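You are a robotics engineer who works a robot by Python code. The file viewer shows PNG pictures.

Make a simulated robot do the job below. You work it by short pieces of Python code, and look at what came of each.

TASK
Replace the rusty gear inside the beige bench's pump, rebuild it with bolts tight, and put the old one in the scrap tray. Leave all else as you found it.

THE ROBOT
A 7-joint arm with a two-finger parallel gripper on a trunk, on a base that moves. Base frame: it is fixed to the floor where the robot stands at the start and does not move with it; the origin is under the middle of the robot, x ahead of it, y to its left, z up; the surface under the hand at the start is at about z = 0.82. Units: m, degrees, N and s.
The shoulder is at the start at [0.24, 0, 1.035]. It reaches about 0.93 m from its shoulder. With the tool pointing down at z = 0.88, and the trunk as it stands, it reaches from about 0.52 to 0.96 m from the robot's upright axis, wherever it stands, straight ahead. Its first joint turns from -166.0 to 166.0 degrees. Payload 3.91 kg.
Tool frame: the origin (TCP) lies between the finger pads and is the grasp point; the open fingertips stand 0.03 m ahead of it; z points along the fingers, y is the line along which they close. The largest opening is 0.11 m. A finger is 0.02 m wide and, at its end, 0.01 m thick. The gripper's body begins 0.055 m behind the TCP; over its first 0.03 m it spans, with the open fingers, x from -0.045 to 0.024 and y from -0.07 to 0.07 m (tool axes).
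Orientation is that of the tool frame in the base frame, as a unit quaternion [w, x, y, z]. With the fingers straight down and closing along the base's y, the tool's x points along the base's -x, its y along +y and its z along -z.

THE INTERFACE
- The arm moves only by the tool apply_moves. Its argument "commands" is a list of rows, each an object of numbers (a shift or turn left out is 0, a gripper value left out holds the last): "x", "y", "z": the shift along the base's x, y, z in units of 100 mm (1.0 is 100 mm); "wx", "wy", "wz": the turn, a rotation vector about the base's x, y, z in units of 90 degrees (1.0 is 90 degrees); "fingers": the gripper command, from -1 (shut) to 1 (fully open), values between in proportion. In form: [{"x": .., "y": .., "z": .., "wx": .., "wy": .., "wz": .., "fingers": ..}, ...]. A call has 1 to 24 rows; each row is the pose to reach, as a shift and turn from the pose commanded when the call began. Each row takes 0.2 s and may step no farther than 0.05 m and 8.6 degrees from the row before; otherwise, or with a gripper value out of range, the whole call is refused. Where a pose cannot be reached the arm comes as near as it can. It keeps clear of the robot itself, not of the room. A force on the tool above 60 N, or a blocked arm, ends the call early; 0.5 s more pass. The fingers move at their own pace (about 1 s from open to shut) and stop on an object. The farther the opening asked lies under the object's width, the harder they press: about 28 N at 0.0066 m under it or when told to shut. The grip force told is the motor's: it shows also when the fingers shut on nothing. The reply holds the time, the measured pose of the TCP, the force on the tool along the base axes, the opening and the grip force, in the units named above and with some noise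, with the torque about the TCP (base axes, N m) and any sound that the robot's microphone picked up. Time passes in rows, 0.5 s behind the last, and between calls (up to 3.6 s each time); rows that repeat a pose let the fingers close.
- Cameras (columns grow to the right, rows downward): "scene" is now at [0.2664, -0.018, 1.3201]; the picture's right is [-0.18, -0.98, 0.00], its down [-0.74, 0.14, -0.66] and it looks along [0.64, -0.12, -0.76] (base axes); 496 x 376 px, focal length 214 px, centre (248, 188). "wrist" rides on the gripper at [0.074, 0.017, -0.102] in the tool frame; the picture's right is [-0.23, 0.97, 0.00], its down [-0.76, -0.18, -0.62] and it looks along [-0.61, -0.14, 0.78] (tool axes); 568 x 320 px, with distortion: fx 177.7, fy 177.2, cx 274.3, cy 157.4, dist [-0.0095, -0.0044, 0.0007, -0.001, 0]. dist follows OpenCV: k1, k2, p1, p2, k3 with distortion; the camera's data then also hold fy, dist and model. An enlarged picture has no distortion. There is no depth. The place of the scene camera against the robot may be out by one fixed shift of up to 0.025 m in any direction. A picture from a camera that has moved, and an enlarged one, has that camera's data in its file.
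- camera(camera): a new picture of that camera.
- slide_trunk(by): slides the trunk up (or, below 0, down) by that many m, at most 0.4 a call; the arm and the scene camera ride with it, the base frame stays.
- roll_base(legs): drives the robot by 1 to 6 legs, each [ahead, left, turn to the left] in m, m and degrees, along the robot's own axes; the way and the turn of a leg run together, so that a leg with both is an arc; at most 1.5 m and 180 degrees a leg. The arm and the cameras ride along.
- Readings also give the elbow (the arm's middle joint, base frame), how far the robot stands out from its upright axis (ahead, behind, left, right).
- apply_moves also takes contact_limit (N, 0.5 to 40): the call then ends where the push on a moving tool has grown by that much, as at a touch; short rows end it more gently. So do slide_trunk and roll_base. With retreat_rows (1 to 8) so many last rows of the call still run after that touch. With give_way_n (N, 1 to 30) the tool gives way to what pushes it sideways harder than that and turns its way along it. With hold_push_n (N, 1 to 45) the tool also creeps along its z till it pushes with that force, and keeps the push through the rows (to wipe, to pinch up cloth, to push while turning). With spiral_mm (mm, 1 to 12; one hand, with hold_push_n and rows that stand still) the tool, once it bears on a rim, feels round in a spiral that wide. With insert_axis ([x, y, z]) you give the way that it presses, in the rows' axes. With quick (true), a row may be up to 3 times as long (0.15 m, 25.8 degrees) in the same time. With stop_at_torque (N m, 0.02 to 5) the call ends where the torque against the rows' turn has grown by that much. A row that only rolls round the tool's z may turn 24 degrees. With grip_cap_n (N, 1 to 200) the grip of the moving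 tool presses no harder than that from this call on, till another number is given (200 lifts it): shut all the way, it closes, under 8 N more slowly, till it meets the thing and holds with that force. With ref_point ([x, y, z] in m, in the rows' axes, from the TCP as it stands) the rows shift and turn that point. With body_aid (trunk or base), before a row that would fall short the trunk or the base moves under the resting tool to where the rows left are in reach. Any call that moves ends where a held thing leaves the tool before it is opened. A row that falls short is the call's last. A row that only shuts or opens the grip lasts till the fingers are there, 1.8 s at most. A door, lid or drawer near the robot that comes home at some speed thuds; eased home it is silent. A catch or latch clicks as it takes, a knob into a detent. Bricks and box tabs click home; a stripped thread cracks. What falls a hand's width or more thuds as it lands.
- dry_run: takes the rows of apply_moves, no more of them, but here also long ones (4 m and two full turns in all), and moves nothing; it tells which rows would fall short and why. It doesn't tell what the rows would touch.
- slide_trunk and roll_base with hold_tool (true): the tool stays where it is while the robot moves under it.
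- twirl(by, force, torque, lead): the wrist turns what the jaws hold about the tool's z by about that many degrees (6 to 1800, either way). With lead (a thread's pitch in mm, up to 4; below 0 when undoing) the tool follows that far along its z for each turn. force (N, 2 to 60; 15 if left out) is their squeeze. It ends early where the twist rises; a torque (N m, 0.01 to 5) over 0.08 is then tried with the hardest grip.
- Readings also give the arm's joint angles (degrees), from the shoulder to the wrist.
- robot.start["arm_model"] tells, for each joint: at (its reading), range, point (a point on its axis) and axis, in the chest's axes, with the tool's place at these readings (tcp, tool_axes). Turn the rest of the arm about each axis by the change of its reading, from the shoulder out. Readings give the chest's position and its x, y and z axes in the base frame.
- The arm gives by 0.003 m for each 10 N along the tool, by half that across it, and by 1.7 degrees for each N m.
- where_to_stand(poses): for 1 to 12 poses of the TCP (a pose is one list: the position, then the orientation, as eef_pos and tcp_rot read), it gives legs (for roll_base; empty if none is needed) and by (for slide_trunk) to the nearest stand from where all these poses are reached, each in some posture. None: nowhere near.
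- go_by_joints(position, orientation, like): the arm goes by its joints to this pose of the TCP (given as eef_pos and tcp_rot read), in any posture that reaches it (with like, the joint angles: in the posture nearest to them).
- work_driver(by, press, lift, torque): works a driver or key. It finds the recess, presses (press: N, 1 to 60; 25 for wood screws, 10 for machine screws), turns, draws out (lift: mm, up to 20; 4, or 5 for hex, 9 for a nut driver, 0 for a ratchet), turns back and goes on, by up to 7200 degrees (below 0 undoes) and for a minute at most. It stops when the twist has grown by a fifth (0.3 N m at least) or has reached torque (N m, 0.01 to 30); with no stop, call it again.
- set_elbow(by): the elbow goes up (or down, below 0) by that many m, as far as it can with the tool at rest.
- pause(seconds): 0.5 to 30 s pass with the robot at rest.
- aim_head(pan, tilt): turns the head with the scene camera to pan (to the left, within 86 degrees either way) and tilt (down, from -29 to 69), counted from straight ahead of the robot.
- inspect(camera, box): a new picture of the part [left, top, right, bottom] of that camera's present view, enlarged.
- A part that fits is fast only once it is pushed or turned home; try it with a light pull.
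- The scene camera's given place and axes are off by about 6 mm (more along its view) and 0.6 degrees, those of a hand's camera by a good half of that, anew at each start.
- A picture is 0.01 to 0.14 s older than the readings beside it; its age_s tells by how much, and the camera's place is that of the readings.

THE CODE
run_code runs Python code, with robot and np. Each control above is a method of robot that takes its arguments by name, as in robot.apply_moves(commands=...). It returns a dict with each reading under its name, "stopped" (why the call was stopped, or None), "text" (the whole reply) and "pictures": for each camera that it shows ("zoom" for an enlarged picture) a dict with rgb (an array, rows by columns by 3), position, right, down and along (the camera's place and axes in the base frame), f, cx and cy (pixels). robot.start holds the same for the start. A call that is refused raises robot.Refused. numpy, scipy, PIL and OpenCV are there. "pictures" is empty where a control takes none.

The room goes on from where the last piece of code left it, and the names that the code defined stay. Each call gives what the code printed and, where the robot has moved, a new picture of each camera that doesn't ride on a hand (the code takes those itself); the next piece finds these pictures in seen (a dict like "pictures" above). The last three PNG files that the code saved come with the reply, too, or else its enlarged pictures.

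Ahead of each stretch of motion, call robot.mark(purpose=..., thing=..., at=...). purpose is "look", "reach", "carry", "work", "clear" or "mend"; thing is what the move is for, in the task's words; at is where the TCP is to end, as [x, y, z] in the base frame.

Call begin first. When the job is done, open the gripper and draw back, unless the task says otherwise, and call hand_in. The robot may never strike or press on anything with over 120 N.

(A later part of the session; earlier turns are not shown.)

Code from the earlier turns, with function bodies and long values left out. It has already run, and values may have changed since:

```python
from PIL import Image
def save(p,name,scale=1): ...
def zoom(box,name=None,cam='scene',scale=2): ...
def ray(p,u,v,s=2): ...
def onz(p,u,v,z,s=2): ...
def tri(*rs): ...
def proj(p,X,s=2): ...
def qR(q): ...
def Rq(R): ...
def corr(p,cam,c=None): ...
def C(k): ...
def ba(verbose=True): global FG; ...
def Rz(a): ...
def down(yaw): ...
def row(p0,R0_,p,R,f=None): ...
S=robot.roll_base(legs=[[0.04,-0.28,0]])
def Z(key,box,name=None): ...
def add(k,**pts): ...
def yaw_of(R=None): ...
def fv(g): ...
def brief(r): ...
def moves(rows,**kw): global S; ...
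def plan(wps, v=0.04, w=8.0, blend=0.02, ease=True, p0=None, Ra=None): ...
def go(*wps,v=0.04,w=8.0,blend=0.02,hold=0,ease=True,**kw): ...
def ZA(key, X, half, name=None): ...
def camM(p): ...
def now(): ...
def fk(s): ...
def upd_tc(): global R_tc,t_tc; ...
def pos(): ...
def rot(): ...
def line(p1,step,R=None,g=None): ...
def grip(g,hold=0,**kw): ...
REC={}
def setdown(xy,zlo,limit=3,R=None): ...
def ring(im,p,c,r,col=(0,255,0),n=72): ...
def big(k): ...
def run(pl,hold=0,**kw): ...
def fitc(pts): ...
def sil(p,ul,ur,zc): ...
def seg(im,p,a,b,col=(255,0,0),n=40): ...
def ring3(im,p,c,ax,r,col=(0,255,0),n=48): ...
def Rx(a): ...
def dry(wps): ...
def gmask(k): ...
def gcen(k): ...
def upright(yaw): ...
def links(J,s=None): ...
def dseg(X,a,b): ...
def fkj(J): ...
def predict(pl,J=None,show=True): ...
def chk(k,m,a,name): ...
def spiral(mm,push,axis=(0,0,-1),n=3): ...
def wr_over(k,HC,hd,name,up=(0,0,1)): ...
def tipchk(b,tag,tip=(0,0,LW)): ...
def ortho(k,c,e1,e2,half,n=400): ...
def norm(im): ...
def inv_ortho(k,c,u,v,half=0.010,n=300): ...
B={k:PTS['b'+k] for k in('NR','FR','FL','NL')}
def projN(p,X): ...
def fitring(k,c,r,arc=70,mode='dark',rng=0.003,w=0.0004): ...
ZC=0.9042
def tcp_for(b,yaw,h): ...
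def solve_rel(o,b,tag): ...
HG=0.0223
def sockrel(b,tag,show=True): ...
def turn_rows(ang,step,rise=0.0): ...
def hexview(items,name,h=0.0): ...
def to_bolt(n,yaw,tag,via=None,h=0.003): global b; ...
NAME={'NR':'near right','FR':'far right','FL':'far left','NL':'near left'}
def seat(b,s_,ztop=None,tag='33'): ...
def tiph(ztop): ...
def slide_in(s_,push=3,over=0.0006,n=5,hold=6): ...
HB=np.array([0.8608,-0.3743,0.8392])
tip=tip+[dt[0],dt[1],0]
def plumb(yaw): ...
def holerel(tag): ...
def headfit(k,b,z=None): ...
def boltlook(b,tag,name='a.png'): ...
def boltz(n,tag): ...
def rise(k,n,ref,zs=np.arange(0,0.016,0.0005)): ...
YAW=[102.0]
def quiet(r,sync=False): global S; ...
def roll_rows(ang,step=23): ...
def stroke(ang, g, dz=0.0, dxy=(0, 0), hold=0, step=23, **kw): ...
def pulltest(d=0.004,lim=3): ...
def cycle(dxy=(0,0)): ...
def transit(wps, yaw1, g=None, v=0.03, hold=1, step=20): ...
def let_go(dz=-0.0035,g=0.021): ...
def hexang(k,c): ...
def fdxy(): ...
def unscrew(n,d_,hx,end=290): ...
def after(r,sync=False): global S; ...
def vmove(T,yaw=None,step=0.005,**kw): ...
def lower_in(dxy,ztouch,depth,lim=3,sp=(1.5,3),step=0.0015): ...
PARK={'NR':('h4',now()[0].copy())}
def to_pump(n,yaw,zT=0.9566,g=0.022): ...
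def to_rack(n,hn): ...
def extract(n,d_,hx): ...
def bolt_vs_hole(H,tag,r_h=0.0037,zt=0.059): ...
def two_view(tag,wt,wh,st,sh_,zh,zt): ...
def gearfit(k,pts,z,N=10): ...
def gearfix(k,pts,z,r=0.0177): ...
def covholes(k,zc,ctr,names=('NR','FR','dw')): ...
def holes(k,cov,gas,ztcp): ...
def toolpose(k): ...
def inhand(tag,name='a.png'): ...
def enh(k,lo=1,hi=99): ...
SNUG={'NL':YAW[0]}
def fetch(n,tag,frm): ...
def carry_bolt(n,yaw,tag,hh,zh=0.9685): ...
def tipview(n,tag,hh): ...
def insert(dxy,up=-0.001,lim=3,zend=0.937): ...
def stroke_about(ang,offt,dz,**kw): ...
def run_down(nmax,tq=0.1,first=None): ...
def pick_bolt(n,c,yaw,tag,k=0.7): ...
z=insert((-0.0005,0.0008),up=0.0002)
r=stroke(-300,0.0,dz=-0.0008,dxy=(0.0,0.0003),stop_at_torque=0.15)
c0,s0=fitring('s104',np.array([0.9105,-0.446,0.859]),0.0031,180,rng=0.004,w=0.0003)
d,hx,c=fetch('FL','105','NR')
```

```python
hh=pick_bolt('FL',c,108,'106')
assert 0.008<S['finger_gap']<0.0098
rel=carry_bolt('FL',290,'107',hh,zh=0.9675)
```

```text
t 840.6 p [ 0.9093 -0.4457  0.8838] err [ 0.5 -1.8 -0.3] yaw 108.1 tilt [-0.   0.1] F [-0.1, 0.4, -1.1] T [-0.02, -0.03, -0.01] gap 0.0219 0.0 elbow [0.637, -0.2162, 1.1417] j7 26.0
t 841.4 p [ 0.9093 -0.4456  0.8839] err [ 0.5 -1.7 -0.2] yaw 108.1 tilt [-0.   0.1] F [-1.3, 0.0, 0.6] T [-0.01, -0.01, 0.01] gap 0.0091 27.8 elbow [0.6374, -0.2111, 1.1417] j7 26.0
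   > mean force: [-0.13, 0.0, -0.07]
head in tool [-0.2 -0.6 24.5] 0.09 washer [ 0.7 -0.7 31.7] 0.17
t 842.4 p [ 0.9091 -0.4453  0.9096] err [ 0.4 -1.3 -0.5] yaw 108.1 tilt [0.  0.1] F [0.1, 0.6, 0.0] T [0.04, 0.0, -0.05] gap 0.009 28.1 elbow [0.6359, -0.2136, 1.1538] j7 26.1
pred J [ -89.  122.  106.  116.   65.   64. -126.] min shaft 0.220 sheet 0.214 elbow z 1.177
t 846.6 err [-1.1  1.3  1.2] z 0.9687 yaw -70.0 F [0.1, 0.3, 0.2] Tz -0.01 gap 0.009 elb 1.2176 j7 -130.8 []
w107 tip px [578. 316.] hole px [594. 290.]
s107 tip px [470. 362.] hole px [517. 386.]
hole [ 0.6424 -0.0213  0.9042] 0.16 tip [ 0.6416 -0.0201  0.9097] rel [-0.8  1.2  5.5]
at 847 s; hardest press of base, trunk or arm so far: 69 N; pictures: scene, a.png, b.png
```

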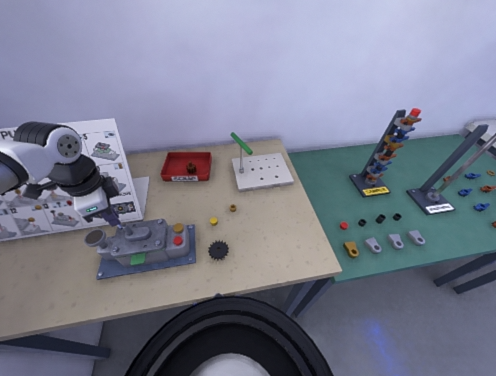

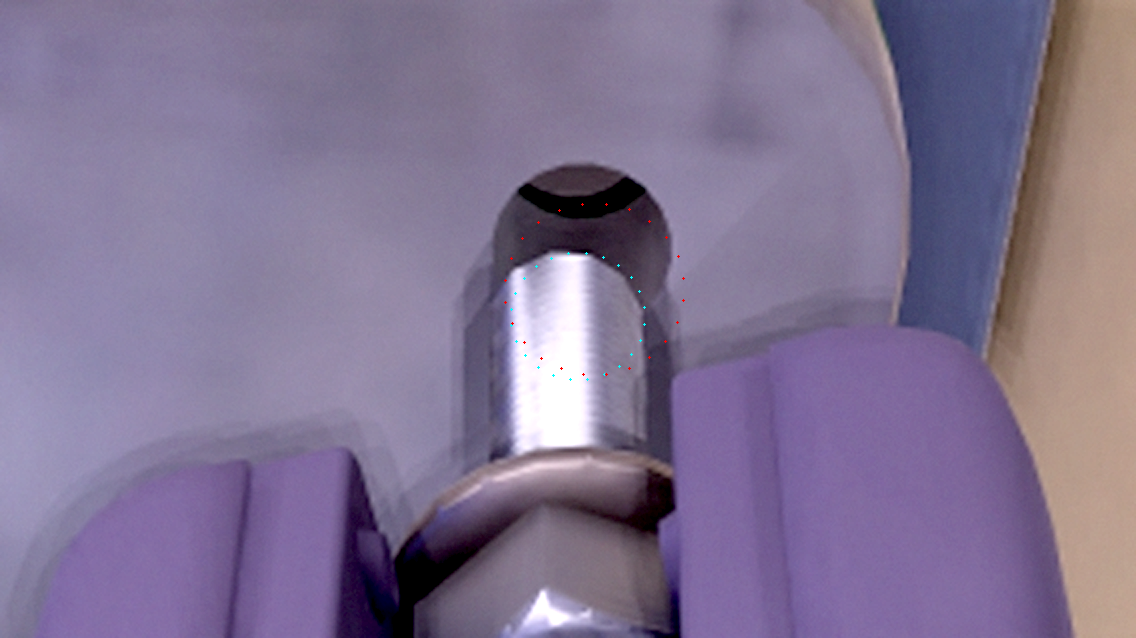

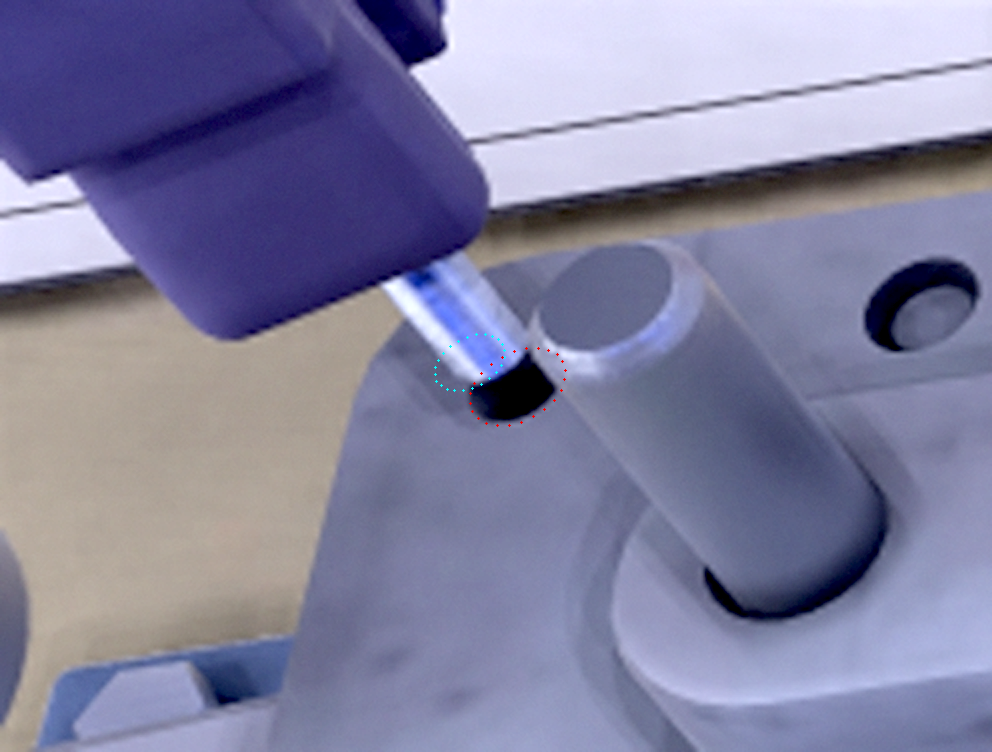

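```python
s=two_view('107',(570,316),(583,248),(492,351),(517,386),ZC,0.9097)
e=(now()[0]-pos())[:2]; dxy=-s[:2]+0.5*e; print(dxy)
z=insert(dxy)
if z>0.958: rel=tipview('FL','108',hh)
```

```text
rel,dz [-0.39 -0.46  0.27] resid [0.18]
[-0.0001  0.0011]
t 850.2 p [ 0.6444 -0.0213  0.9474] err [ 1.4 -1.6 -0. ] yaw -70.1 tilt [-0.  -0.1] F [-0.6, 0.3, 0.6] T [0.0, 0.01, -0.01] gap 0.009 27.6 elbow [0.3001, 0.0771, 1.2076] j7 -131.2
   > stopped in row 16: the force on the tool changed by as much as was asked; the commanded pose now lies on the r
at 850 s; hardest press of base, trunk or arm so far: 69 N; pictures: scene
```

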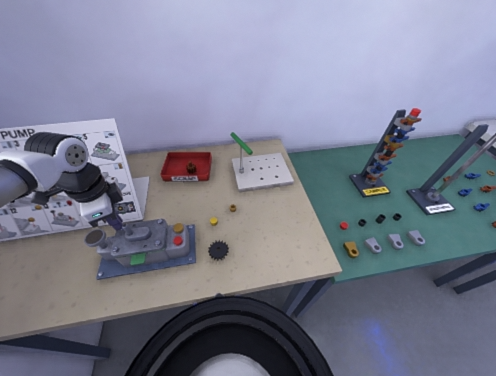

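```python
z=insert((-0.0009,-0.0004),up=0.0,lim=4)
hh2=inhand('108')
```

```text
t 852.4 p [ 0.643  -0.021   0.9405] err [ 0.8 -0.9 -0. ] yaw -70.1 tilt [-0.1 -0.1] F [-1.5, -0.2, -0.5] T [0.0, 0.03, -0.02] gap 0.009 27.8 elbow [0.3008, 0.0763, 1.2065] j7 -131.4
   > stopped in row 8: the force on the tool changed by as much as was asked; the commanded pose now lies on the ro
head in tool [-0.  -0.7 24.5] 0.14 washer [ 0.6 -0.7 31.7] 0.19
at 852 s; hardest press of base, trunk or arm so far: 69 N; pictures: scene, a.png
```

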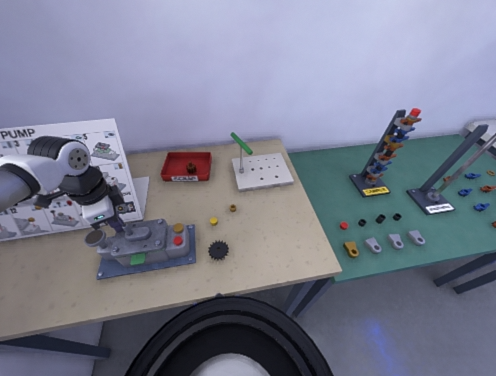

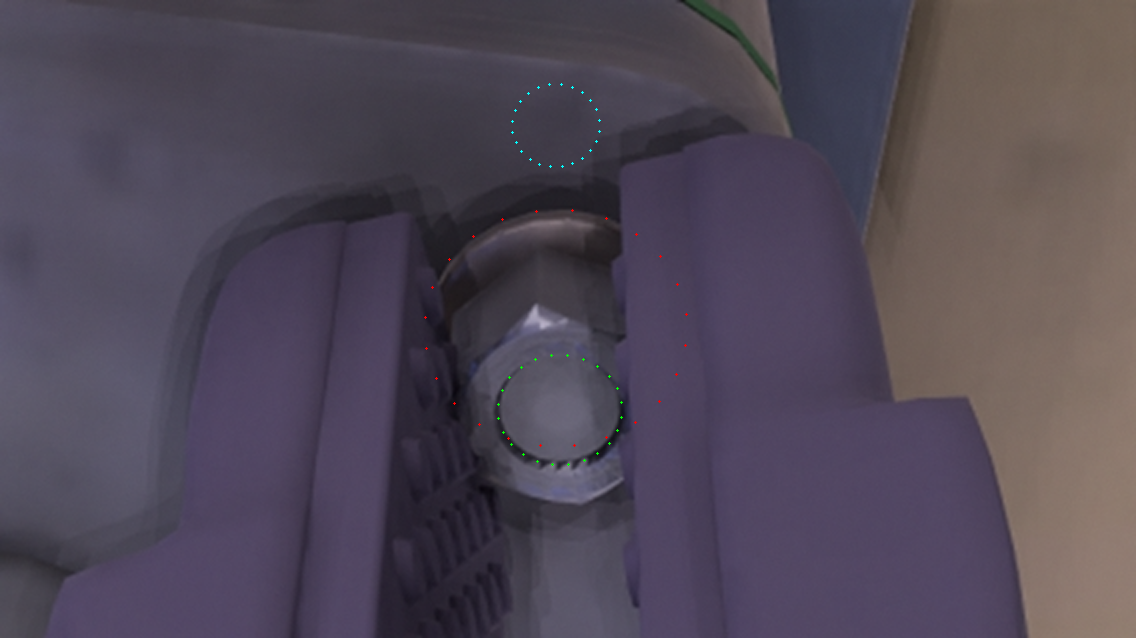

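```python
robot.mark(purpose='work',thing='far-left cover bolt: screw in by hand',at=[0.6427,-0.0212,0.9372])
r=stroke(-300,0.0,dz=-0.0008,stop_at_torque=0.15)
if not r['stopped']: tot=run_down(4,0.1)
hh2=inhand('109'); print(S['ft_torque'])
ZA('s109',np.array([0.8608,-0.3743,0.92]),40,'b.png')
```

```text
t 855.9 err [ 0.  -0.2 -1.2] z 0.9386 yaw -10.0 F [-3.5, -0.5, -0.4] Tz 0.0 gap 0.009 elb 1.1341 j7 167.0 []
t 860.1 err [ 0.3 -2.2 -0. ] z 0.9397 yaw -69.8 F [-0.2, 0.9, 0.3] Tz 0.02 gap 0.0201 elb 1.2233 j7 -131.1 []
t 864.1 err [ 0.7 -1.  -0.5] z 0.9383 yaw -10.1 F [1.5, 2.9, 0.5] Tz 0.02 gap 0.009 elb 1.1417 j7 166.8 []
t 868.4 err [1.7 0.5 0.7] z 0.9396 yaw -69.9 F [0.3, 1.3, -1.0] Tz 0.0 gap 0.02 elb 1.2209 j7 -130.7 []
t 872.4 err [ 0.5 -0.8 -0.2] z 0.9378 yaw -9.9 F [-3.5, 0.8, -0.2] Tz -0.01 gap 0.0091 elb 1.1396 j7 166.8 []
t 876.5 err [ 1.5 -1.6 -0.4] z 0.9376 yaw -69.9 F [-0.2, -0.2, 0.5] Tz -0.01 gap 0.0199 elb 1.2188 j7 -131.0 []
t 880.5 err [-0.1 -1.1  0.9] z 0.9379 yaw -9.9 F [-1.1, -2.1, 0.0] Tz -0.01 gap 0.0088 elb 1.1401 j7 167.0 []
t 884.7 err [ 1.4 -2.  -0.7] z 0.9364 yaw -69.6 F [1.1, 0.4, 0.4] Tz 0.0 gap 0.0199 elb 1.2201 j7 -131.2 []
t 888.4 err [0. 0. 0.] z 0.9366 yaw 38.7 F [0.4, -0.2, -1.1] Tz -0.16 gap 0.0089 elb 1.1487 j7 118.4 ['stopped in row 14: the torque grew by the amount asked; the ']
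stopped in row 14: the torque grew by the amount asked; the commanded pose is now the measured one
turned 1151.3266718331442
head in tool [ 0.3 -0.7 24.5] 0.14 washer [ 0.5 -0.9 31.7] 0.18
[0.06, 0.0, -0.16]
at 888 s; hardest press of base, trunk or arm so far: 69 N; pictures: scene, a.png, b.png
```

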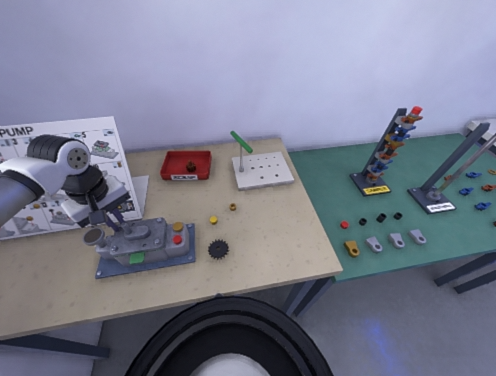

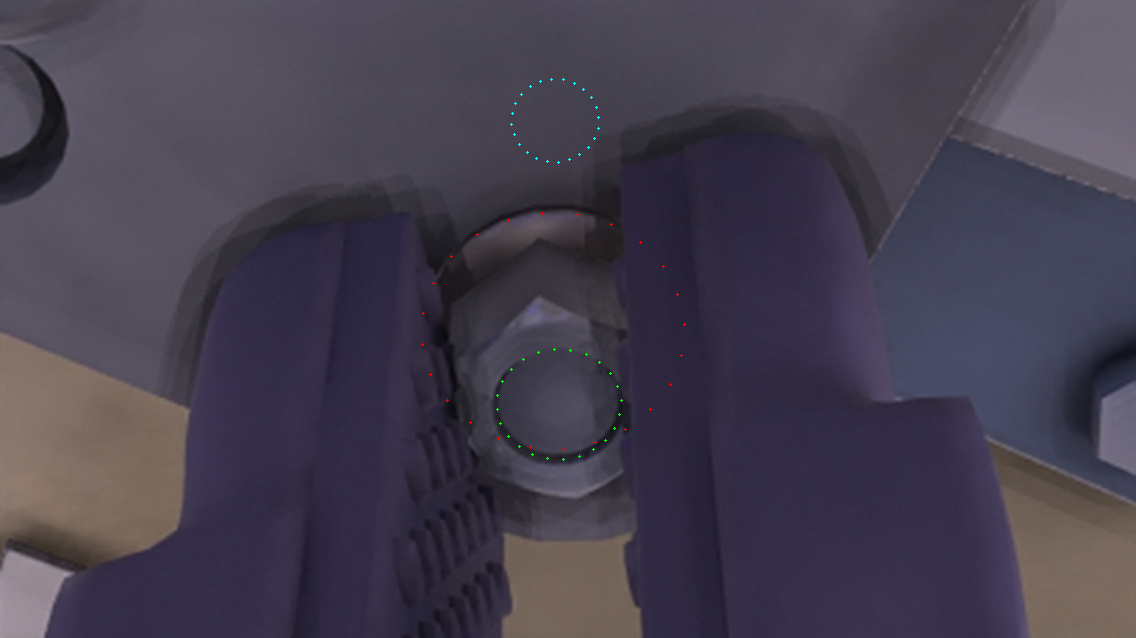

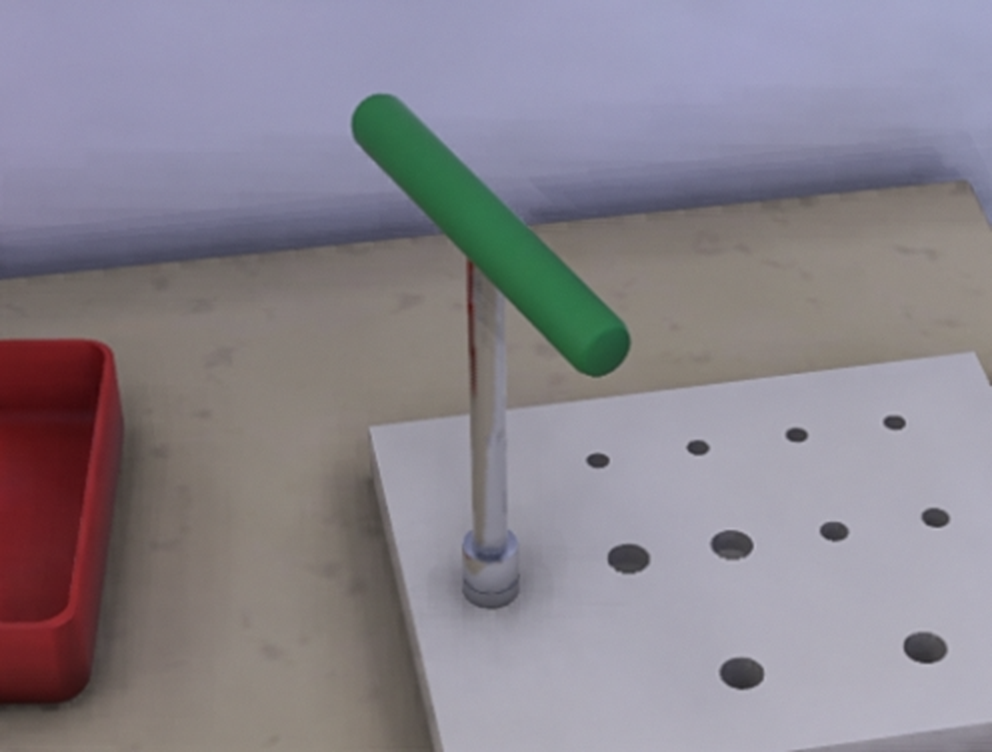

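```python
SNUG['FL']=YAW[0]; print(SNUG)
a=onz(C('s109'),381,124,0.9685); b_=onz(C('s109'),603,349,0.9685); print(a,b_,(a+b_)/2,np.linalg.norm(a-b_),np.degrees(np.arctan2(*(a-b_)[1::-1])))
print(onz(C('s109'),491,585,0.8392))
for k,n in(('s93','NL'),('s99','FR'),('s105','NR')):
    c,sc=headfit(k,B[n]); print(n,c,round(sc,2),hexang(k,c))
print(REC.keys(), tip, HG)
```

```text
{'NL': np.float64(31.24407379313651), 'FR': np.float64(38.48459425420315), 'NR': np.float64(30.444848072102506), 'FL': np.float64(38.673328166855875)}
[ 0.9119 -0.3516  0.9685] [ 0.8074 -0.3929  0.9685] [ 0.8597 -0.3723  0.9685] 0.11231899939141374 21.594459934093194
[ 0.8611 -0.3719  0.8392]
NL [ 0.5804 -0.0212  0.9123] 0.04 29.0
FR [ 0.6422 -0.1194  0.9123] 0.05 36.0
NR [ 0.5803 -0.1191  0.9123] 0.05 29.0
dict_keys(['cap_from', 'cap_at', 'spr_from', 'spr_at', 'spc_from', 'spc_at', 'wr_from', 'wr_side', 'wr_top', 'wr_park', 'cov_from', 'cov_at', 'og_from']) [ 0.0015 -0.0032  0.1445] 0.0223
at 888 s; hardest press of base, trunk or arm so far: 69 N; pictures: none, as the robot has not moved
```

```python
print(REC['wr_top'],REC['wr_park'])
robot.mark(purpose='clear',thing='far-left cover bolt',at=list(pos()+[0,0,0.03]))
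grip(0.021)
T=np.array([0.8606,-0.3745,1.003])
robot.mark(purpose='reach',thing='T-wrench handle',at=[0.8606,-0.3745,0.9685])
p0=pos(); run(plan([(p0+[0,0,0.014],)],v=0.014,ease=False))
transit([p0+[0,0,0.075],[p0[0]+0.005,-0.10,1.035],[0.76,-0.28,1.05],T+[0,0,0.04],T],21,g=0.036,v=0.045)
ZA('w110',np.array([0.8606,-0.3745,0.93]),110,'a.png'); ZA('s110',np.array([0.8608,-0.3743,0.93]),40,'b.png')
ZA('s110b',B['FL'],12); c,sc=headfit('s110b',B['FL']); print(c,sc,hexang('s110b',c)); Image.fromarray(big('s110b')).save('c.png')
```

```text
(array([ 0.8606, -0.3748,  0.9685]), Rotation.from_matrix(array([[-0.9397, -0.342 ,  0.    ],
                            [-0.342 ,  0.9397,  0.    ],
                            [-0.    ,  0.    , -1.    ]])), (array([ 0.8619, -0.3739,  0.9687]), Rotation.from_matrix(array([[-0.9396, -0.3422, -0.001 ],
                            [-0.3422,  0.9396,  0.0024],
                            [ 0.0001,  0.0026, -1.    ]])))) (array([ 0.857 , -0.3747,  0.9675]), Rotation.from_matrix(array([[ 0.9328,  0.3603,  0.0061],
                            [ 0.3604, -0.9326, -0.0186],
                            [-0.001 ,  0.0196, -0.9998]])))
t 889.1 p [ 0.6415 -0.0219  0.9366] err [-0. -0. -0.] yaw 38.7 tilt [-0.   0.1] F [-0.1, 0.4, -0.8] T [0.01, 0.03, 0.03] gap 0.0208 0.1 elbow [0.295, 0.0869, 1.1487] j7 118.3
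   > mean force: [-0.11, 0.26, -0.18]
t 889.9 p [ 0.6406 -0.0209  0.9503] err [-0.9  1.  -0.4] yaw 38.7 tilt [0.1 0.2] F [0.6, -0.6, 0.5] T [-0.02, 0.01, -0.02] gap 0.0208 0.0 elbow [0.2966, 0.0851, 1.1563] j7 118.5
pred J [-31. 101.  92.  81.  79.  90. 109.] min shaft 0.226 sheet 0.218 elbow z 1.178
t 893.2 err [-0.3  0.9  0.2] z 1.0032 yaw 21.4 F [-0.3, 0.2, 0.8] Tz -0.05 gap 0.0361 elb 1.1911 j7 109.1 []
[ 0.64   -0.0196  0.9122] -0.0004991869518381645 53.0
at 893 s; hardest press of base, trunk or arm so far: 69 N; pictures: scene, a.png, b.png, c.png
```

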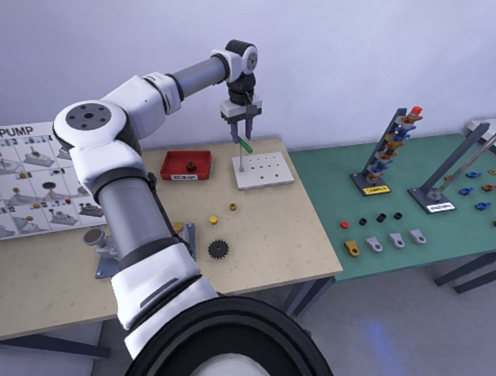

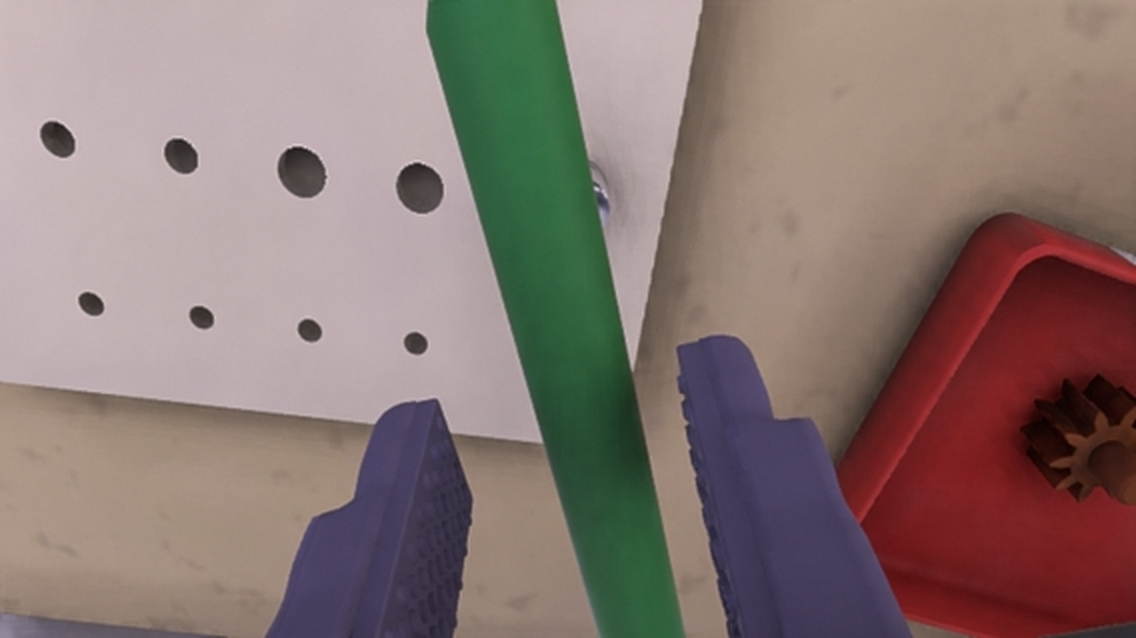

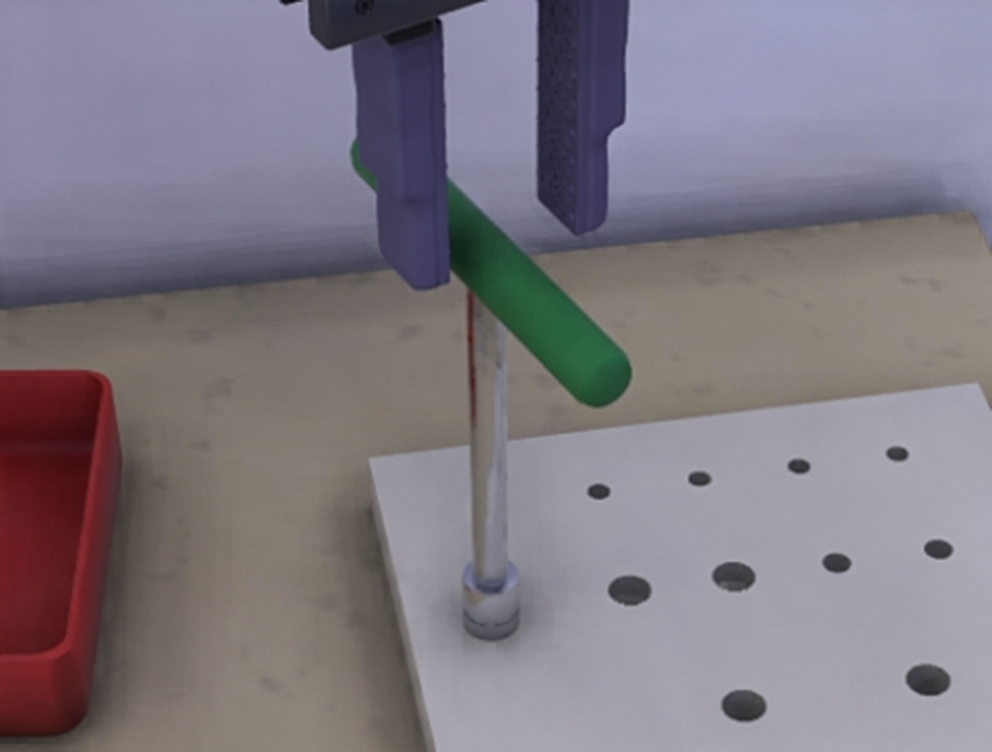

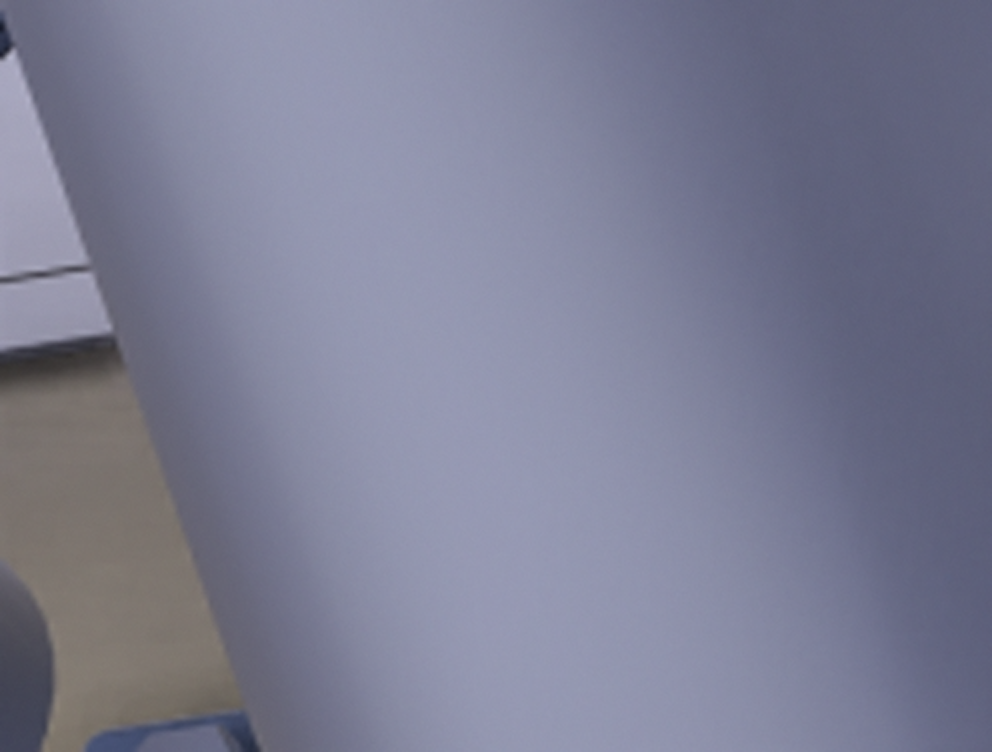

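```python
a=np.asarray(big('w110')).astype(float); gm=(a[...,1]>1.25*a[...,0])&(a[...,1]>1.05*a[...,2])
pts=[]
for v in range(60,630,40):
    u=np.where(gm[v])[0]; 
    l=onz(C('w110'),u.min(),v,0.9685); r_=onz(C('w110'),u.max(),v,0.9685); pts.append((l+r_)/2)
pts=np.array(pts); m=pts.mean(0); dv=np.linalg.svd(pts-m)[2][0]; dv*=np.sign(dv[0]); print(m,np.degrees(np.arctan2(dv[1],dv[0])))
p,R=now(); q=m+dv*np.dot(p-m,dv); print('nearest on handle',q,'tcp',p,'HB',HB,'along HB',np.dot(HB-q,dv))
```

```text
[ 0.8516 -0.3744  0.9685] 21.602334627666345
nearest on handle [ 0.8594 -0.3714  0.9685] tcp [ 0.8603 -0.3736  1.0032] HB [ 0.8608 -0.3743  0.8392] along HB 0.00020519566846056414
at 893 s; hardest press of base, trunk or arm so far: 69 N; pictures: none, as the robot has not moved
```

```python
T=pos().copy(); T[2]=0.9685; T[:2]+=[0.0002,0.0002]
vmove(T,21.3,step=0.012); grip(0.0)
ZA('w111',np.array([0.8606,-0.3745,0.85]),45,'a.png'); ZA('s111',np.array([0.8608,-0.3743,0.91]),40,'b.png')
p,R=now(); print('tip if in hole',R.inv().apply(np.array([HB[0],HB[1],0.824])-p))
```

```text
t 894.2 p [ 0.8608 -0.3734  0.9676] err [-0.   0.9 -0.9] yaw 21.4 tilt [-0.   0.1] F [0.6, -0.7, 0.4] T [0.04, 0.0, 0.02] gap 0.0361 0.1 elbow [0.6019, -0.1218, 1.1748] j7 108.7
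t 895.0 p [ 0.8606 -0.3733  0.9678] err [-0.2  1.  -0.7] yaw 21.4 tilt [0.  0.1] F [-0.1, -0.2, -0.1] T [-0.03, 0.0, 0.0] gap 0.016 28.0 elbow [0.6019, -0.1218, 1.1748] j7 108.7
   > mean force: [-0.1, -0.09, 0.24]
tip if in hole [ 0.0004 -0.0013  0.1438]
at 895 s; hardest press of base, trunk or arm so far: 69 N; pictures: scene, a.png, b.png
```

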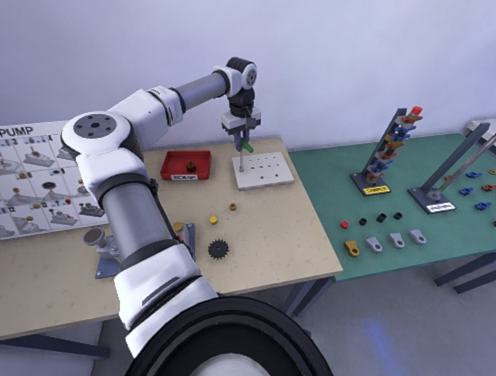

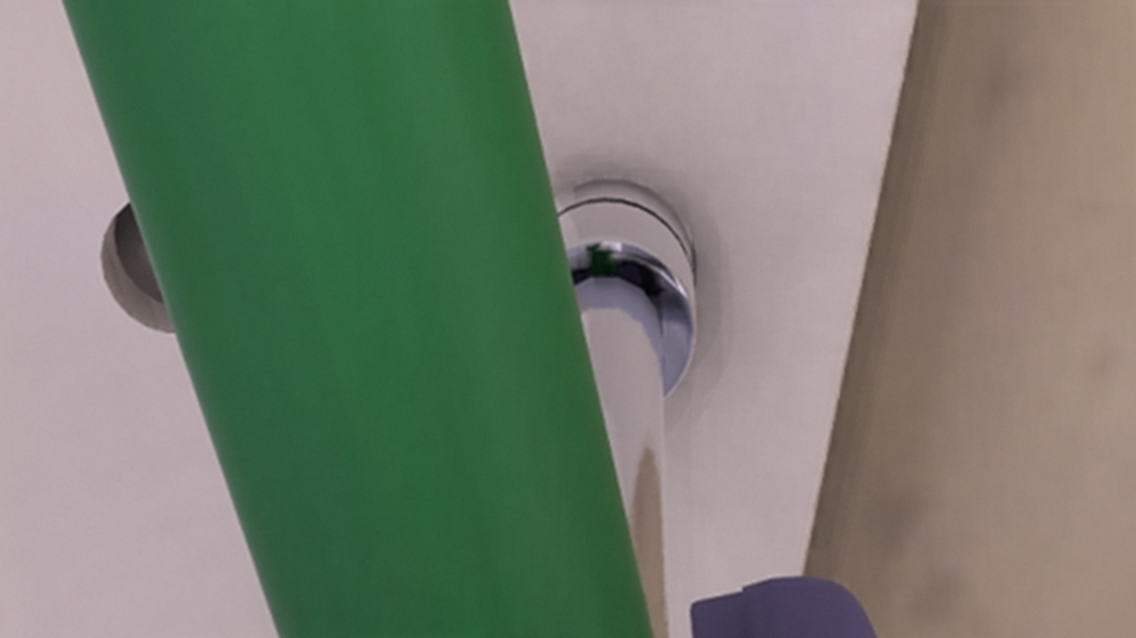

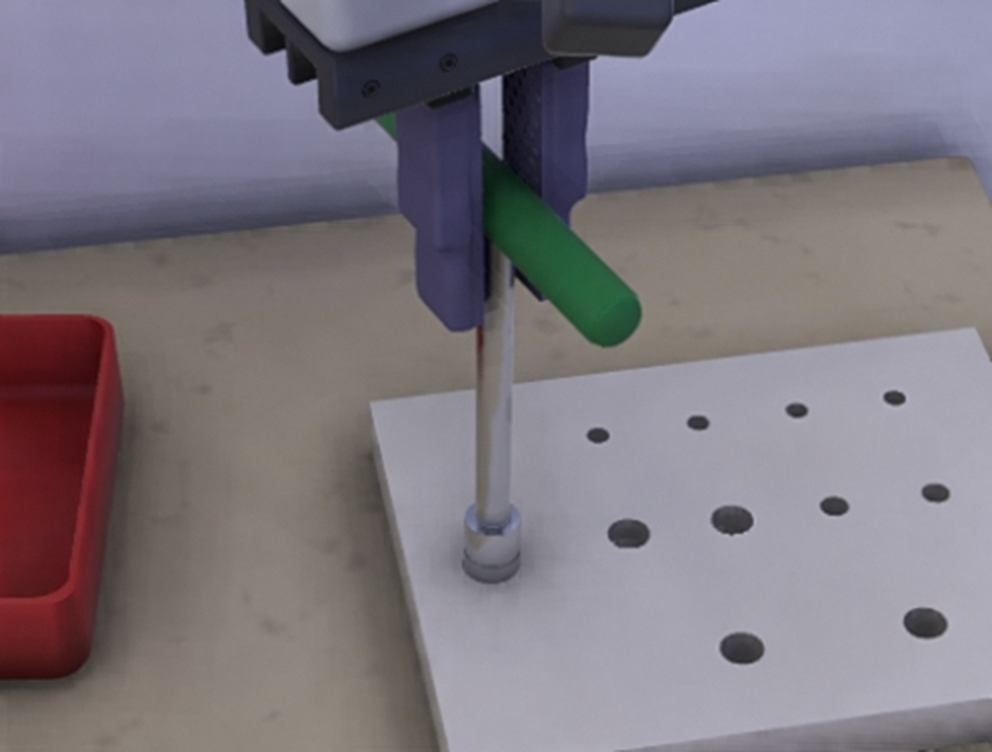

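```python
p,R=now(); tip=np.array([0.0004,-0.0013,0.1438]); d=R.apply([0,0,1]); M=p+R.apply(tip)
gv,s1=fitring('w111',M-d*HG,0.0083,65); print(gv,s1,R.inv().apply(gv+d*HG-p))
if s1>0.05: tip[:2]=R.inv().apply(gv+d*HG-p)[:2]
print(tip)
HEX=dict(NL=30,FR=37,NR=30,FL=37.5)
b=B['NR']; yaw=60+HEX['NR']
robot.mark(purpose='carry',thing='T-wrench to the near-right cover bolt',at=list(tcp_for(b,yaw,0.003)))
p0=pos(); r=run(line(p0+[0,0,0.02],0.004),contact_limit=10)
assert not r['stopped']
pl=plan([(pos()+[0,0,0.06],),([0.72,-0.25,1.09],down(60)),(tcp_for(b,yaw,0.03),down(yaw)),(tcp_for(b,yaw,0.003),)],v=0.04,blend=0.02); predict(pl); run(pl,hold=1); YAW[0]=yaw
s_=sockrel(b,'112')
```

```text
[ 0.8582 -0.3714  0.8463] 0.1715999469712005 [0.0017 0.0024 0.1438]
[0.0017 0.0024 0.1438]
t 896.5 p [ 0.8616 -0.3739  0.9885] err [0.8 0.4 0. ] yaw 21.4 tilt [-0.  0.] F [-0.2, -0.1, -1.1] T [0.03, -0.05, -0.02] gap 0.0159 28.1 elbow [0.6023, -0.1216, 1.186] j7 109.1
pred J [-97. 108.  75. 131.  67.  89.  54.] min shaft 0.257 sheet 0.238 elbow z 1.206
t 899.7 p [ 0.5828 -0.1179  1.0584] err [-0.2 -0.4 -0.7] yaw 90.2 tilt [-0.   0.1] F [-0.6, -0.1, -1.5] T [-0.01, -0.02, -0.02] gap 0.0159 28.1 elbow [0.2755, 0.0715, 1.2219] j7 53.0
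s112 groove-model [0.3 0.2] 0.14 washer-model [-0.5 -0. ] 0.11 REL [0.52 0.09] tip z above head 2.3
w112 groove-model [-0.1  0.1] 0.18 washer-model [-0.5 -0.4] 0.11 REL [0.19 0.36] tip z above head 2.3
rel xy, dz (mm) [0.18 0.06 0.51] resid [0.22]
at 900 s; hardest press of base, trunk or arm so far: 69 N; pictures: scene, a.png, b.png
```

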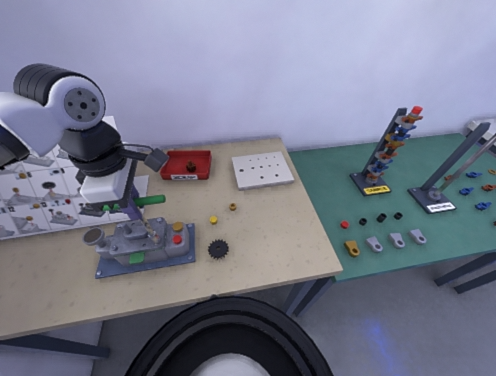

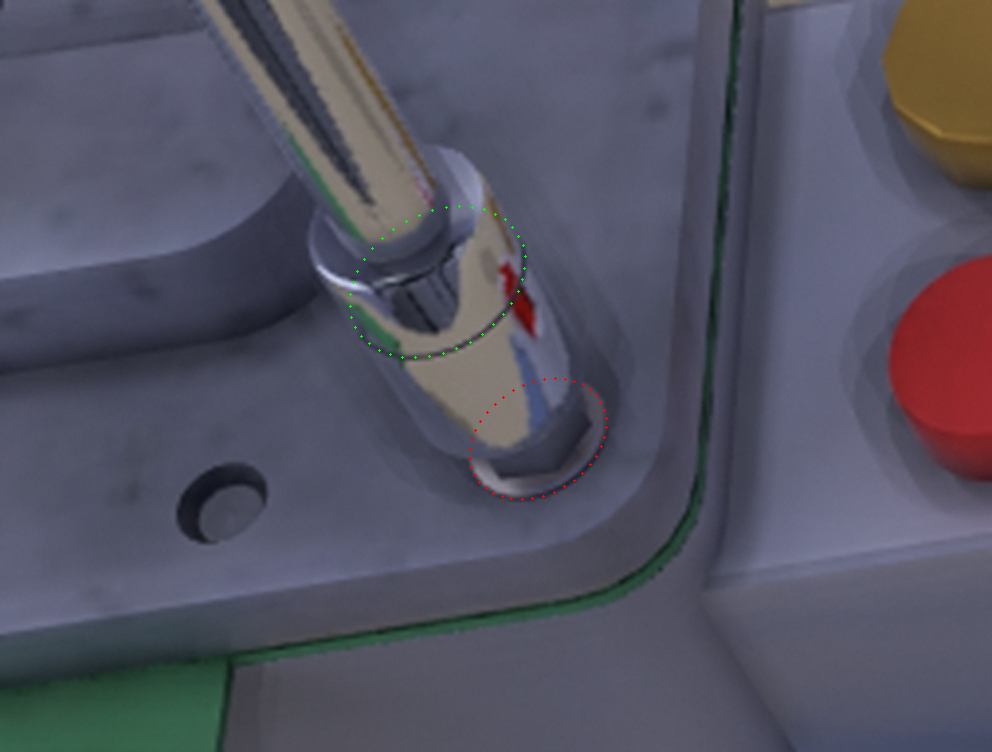

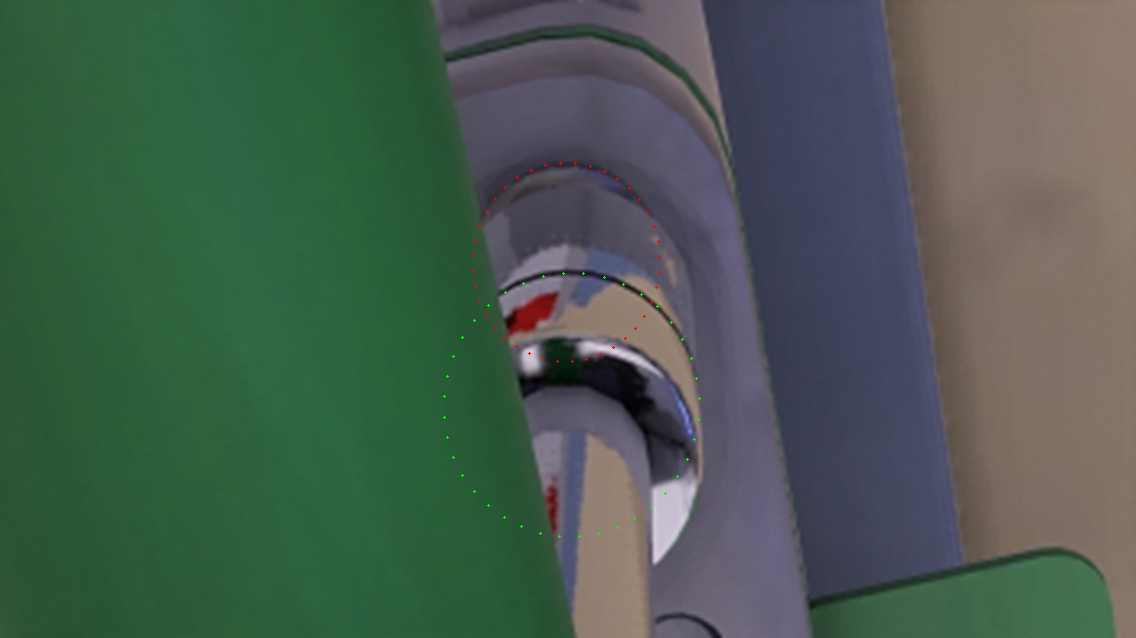

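```python
robot.mark(purpose='work',thing='near-right cover bolt: tighten with the T-wrench',at=list(tcp_for(b,yaw,-0.0075)))
h=seat(b,s_)
if h>-0.004:
    spiral(1.5,4); h=tiph(b[2])
```

```text
t 903.4 p [ 0.5824 -0.1174  1.0478] err [-0.4  0.3  0. ] yaw 90.2 tilt [-0.  -0.1] F [-0.9, 0.3, -0.3] T [-0.06, 0.02, 0.0] gap 0.0159 28.3 elbow [0.2754, 0.0731, 1.2169] j7 52.9
   > stopped in row 15: the force on the tool changed by as much as was asked; the commanded pose now lies on the r
tip above head -8.3
at 903 s; hardest press of base, trunk or arm so far: 69 N; pictures: scene
```

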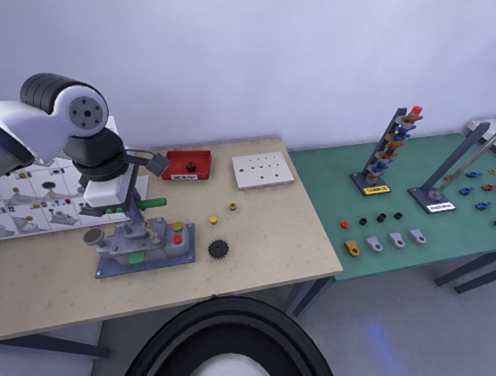

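```python
def tighten(ang=-30,step=1.25,tq=0.33):
    y0=yaw_of(now()[1]); r=run(turn_rows(ang,step),stop_at_torque=tq); y1=yaw_of(now()[1]); YAW[0]=yaw_of(rot())
    print('turned %.1f'%(y1-y0),'Tz',r['ft_torque'][2],r['stopped']); return r
r=tighten()
```

```text
t 905.3 p [ 0.584  -0.1165  1.0474] err [ 1.   1.4 -0.3] yaw 83.9 tilt [ 0.1 -0. ] F [-0.1, -1.1, -0.5] T [-0.04, 0.01, 0.02] gap 0.016 28.2 elbow [0.2763, 0.075, 1.2096] j7 58.9
   > stopped in row 7: the torque grew by the amount asked; the commanded pose is now the measured one
turned -6.3 Tz 0.02 stopped in row 7: the torque grew by the amount asked; the commanded pose is now the measured one
at 905 s; hardest press of base, trunk or arm so far: 69 N; pictures: scene
```

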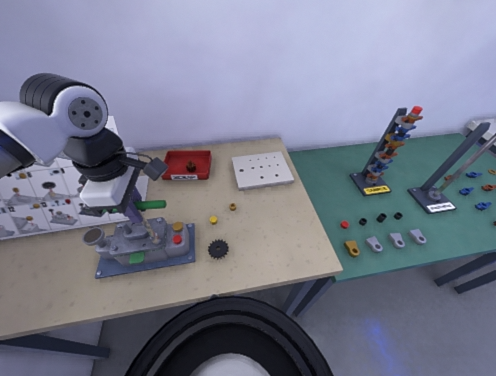

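```python
def lean(a):
    y0=yaw_of(now()[1]); r=run(turn_rows(a,0.5),hold=2); y1=yaw_of(now()[1]); YAW[0]=yaw_of(rot())
    print('cmd %.2f meas %.2f (moved %.2f)'%(YAW[0],y1,y1-y0),'Tz',r['ft_torque'][2]); return r
r=lean(-1.0); print(r['text'][-300:])
```

```text
t 906.1 p [ 0.5832 -0.1161  1.0485] err [0.2 1.8 0.7] yaw 83.3 tilt [ 0.2 -0.1] F [-1.1, 0.3, -3.4] T [0.0, -0.03, 0.12] gap 0.016 27.9 elbow [0.2746, 0.0736, 1.2098] j7 59.4
   > mean force: [-0.61, -1.2, -2.88]
cmd 82.87 meas 83.30 (moved -0.59) Tz 0.12
0.055]
robot x, y, heading: [0.0397, -0.2731, 0.0]
stands out: [0.6, 0.34, 0.424, 0.34]
chest position: [0.1794, -0.273, 1.112]
chest axes: [[1.0, 0.0013, -0.0001], [-0.0013, 1.0, 0.0], [0.0001, 0.0, 1.0]]
head pan, tilt: [-10.6, 49.0]
hardest press of base, trunk or arm so far: 69 N
stops so far: 1
at 906 s; hardest press of base, trunk or arm so far: 69 N; pictures: scene
```

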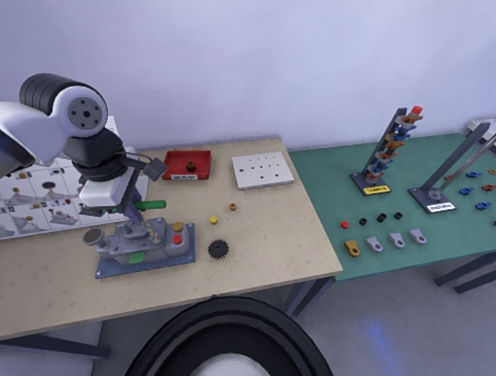

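```python
for i in range(4):
    r=lean(-1.0)
    if r['ft_torque'][2]>0.3: break
```

```text
t 907.0 p [ 0.5829 -0.1171  1.0484] err [-0.2  0.9  0.7] yaw 82.7 tilt [ 0.2 -0.1] F [-4.2, -0.7, 0.9] T [-0.03, 0.01, 0.36] gap 0.016 28.2 elbow [0.2772, 0.0715, 1.2095] j7 60.0
   > mean force: [-3.46, 0.57, -0.67]
cmd 81.87 meas 82.67 (moved -0.62) Tz 0.36
at 907 s; hardest press of base, trunk or arm so far: 69 N; pictures: scene
```

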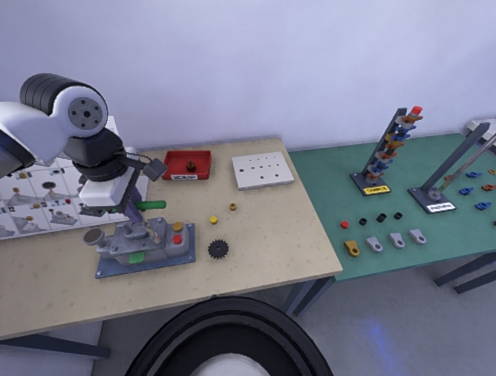

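```python
def next_bolt(n,tag,via=None,h=0.003):
    global b,yaw
    run(turn_rows(3.0,3.0))
    b=B[n]; yaw=60+HEX[n]; robot.mark(purpose='carry',thing='T-wrench to the %s cover bolt'%NAME[n],at=list(tcp_for(b,yaw,h)))
    up=pos()+[0,0,0.016]
    pl=plan([(up,)],v=0.01,ease=False)+plan((via or [])+[(tcp_for(b,yaw,h+0.012),down(yaw)),(tcp_for(b,yaw,h),)],p0=up,v=0.025,blend=0.015 if via else 0.005); predict(pl); run(pl,hold=1); YAW[0]=yaw
    return sockrel(b,tag)
ZT=0.9123+0.1438
s_=next_bolt('FL','113',via=[([0.590,-0.115,ZT+0.02],),([0.650,-0.088,ZT+0.02],)])
```

```text
t 907.7 p [ 0.583  -0.1167  1.0476] err [ 0.   1.1 -0.1] yaw 85.0 tilt [0.1 0. ] F [-0.2, 0.3, 0.0] T [-0.01, -0.01, -0.05] gap 0.016 28.0 elbow [0.2773, 0.0711, 1.2107] j7 57.7
pred J [-93. 103.  80. 112.  74.  94.  62.] min shaft 0.308 sheet 0.262 elbow z 1.227
t 910.0 p [ 0.6457 -0.017   1.0568] err [ 0.9  2.1 -2.2] yaw 97.6 tilt [ 0.  -0.2] F [-0.4, -0.3, -1.7] T [-0.01, 0.0, 0.02] gap 0.016 28.5 elbow [0.2963, 0.0715, 1.2104] j7 62.2
s113 groove-model [ 0.6 -0.4] 0.15 washer-model [-0.5  0.1] 0.08 REL [2.09 0.96] tip z above head 0.8
w113 groove-model [ 0.1 -0.5] 0.19 washer-model [0.2 0.1] 0.12 REL [0.8  0.87] tip z above head 0.8
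rel xy, dz (mm) [0.86 0.25 1.54] resid [0.28]
at 910 s; hardest press of base, trunk or arm so far: 69 N; pictures: scene, a.png, b.png
```

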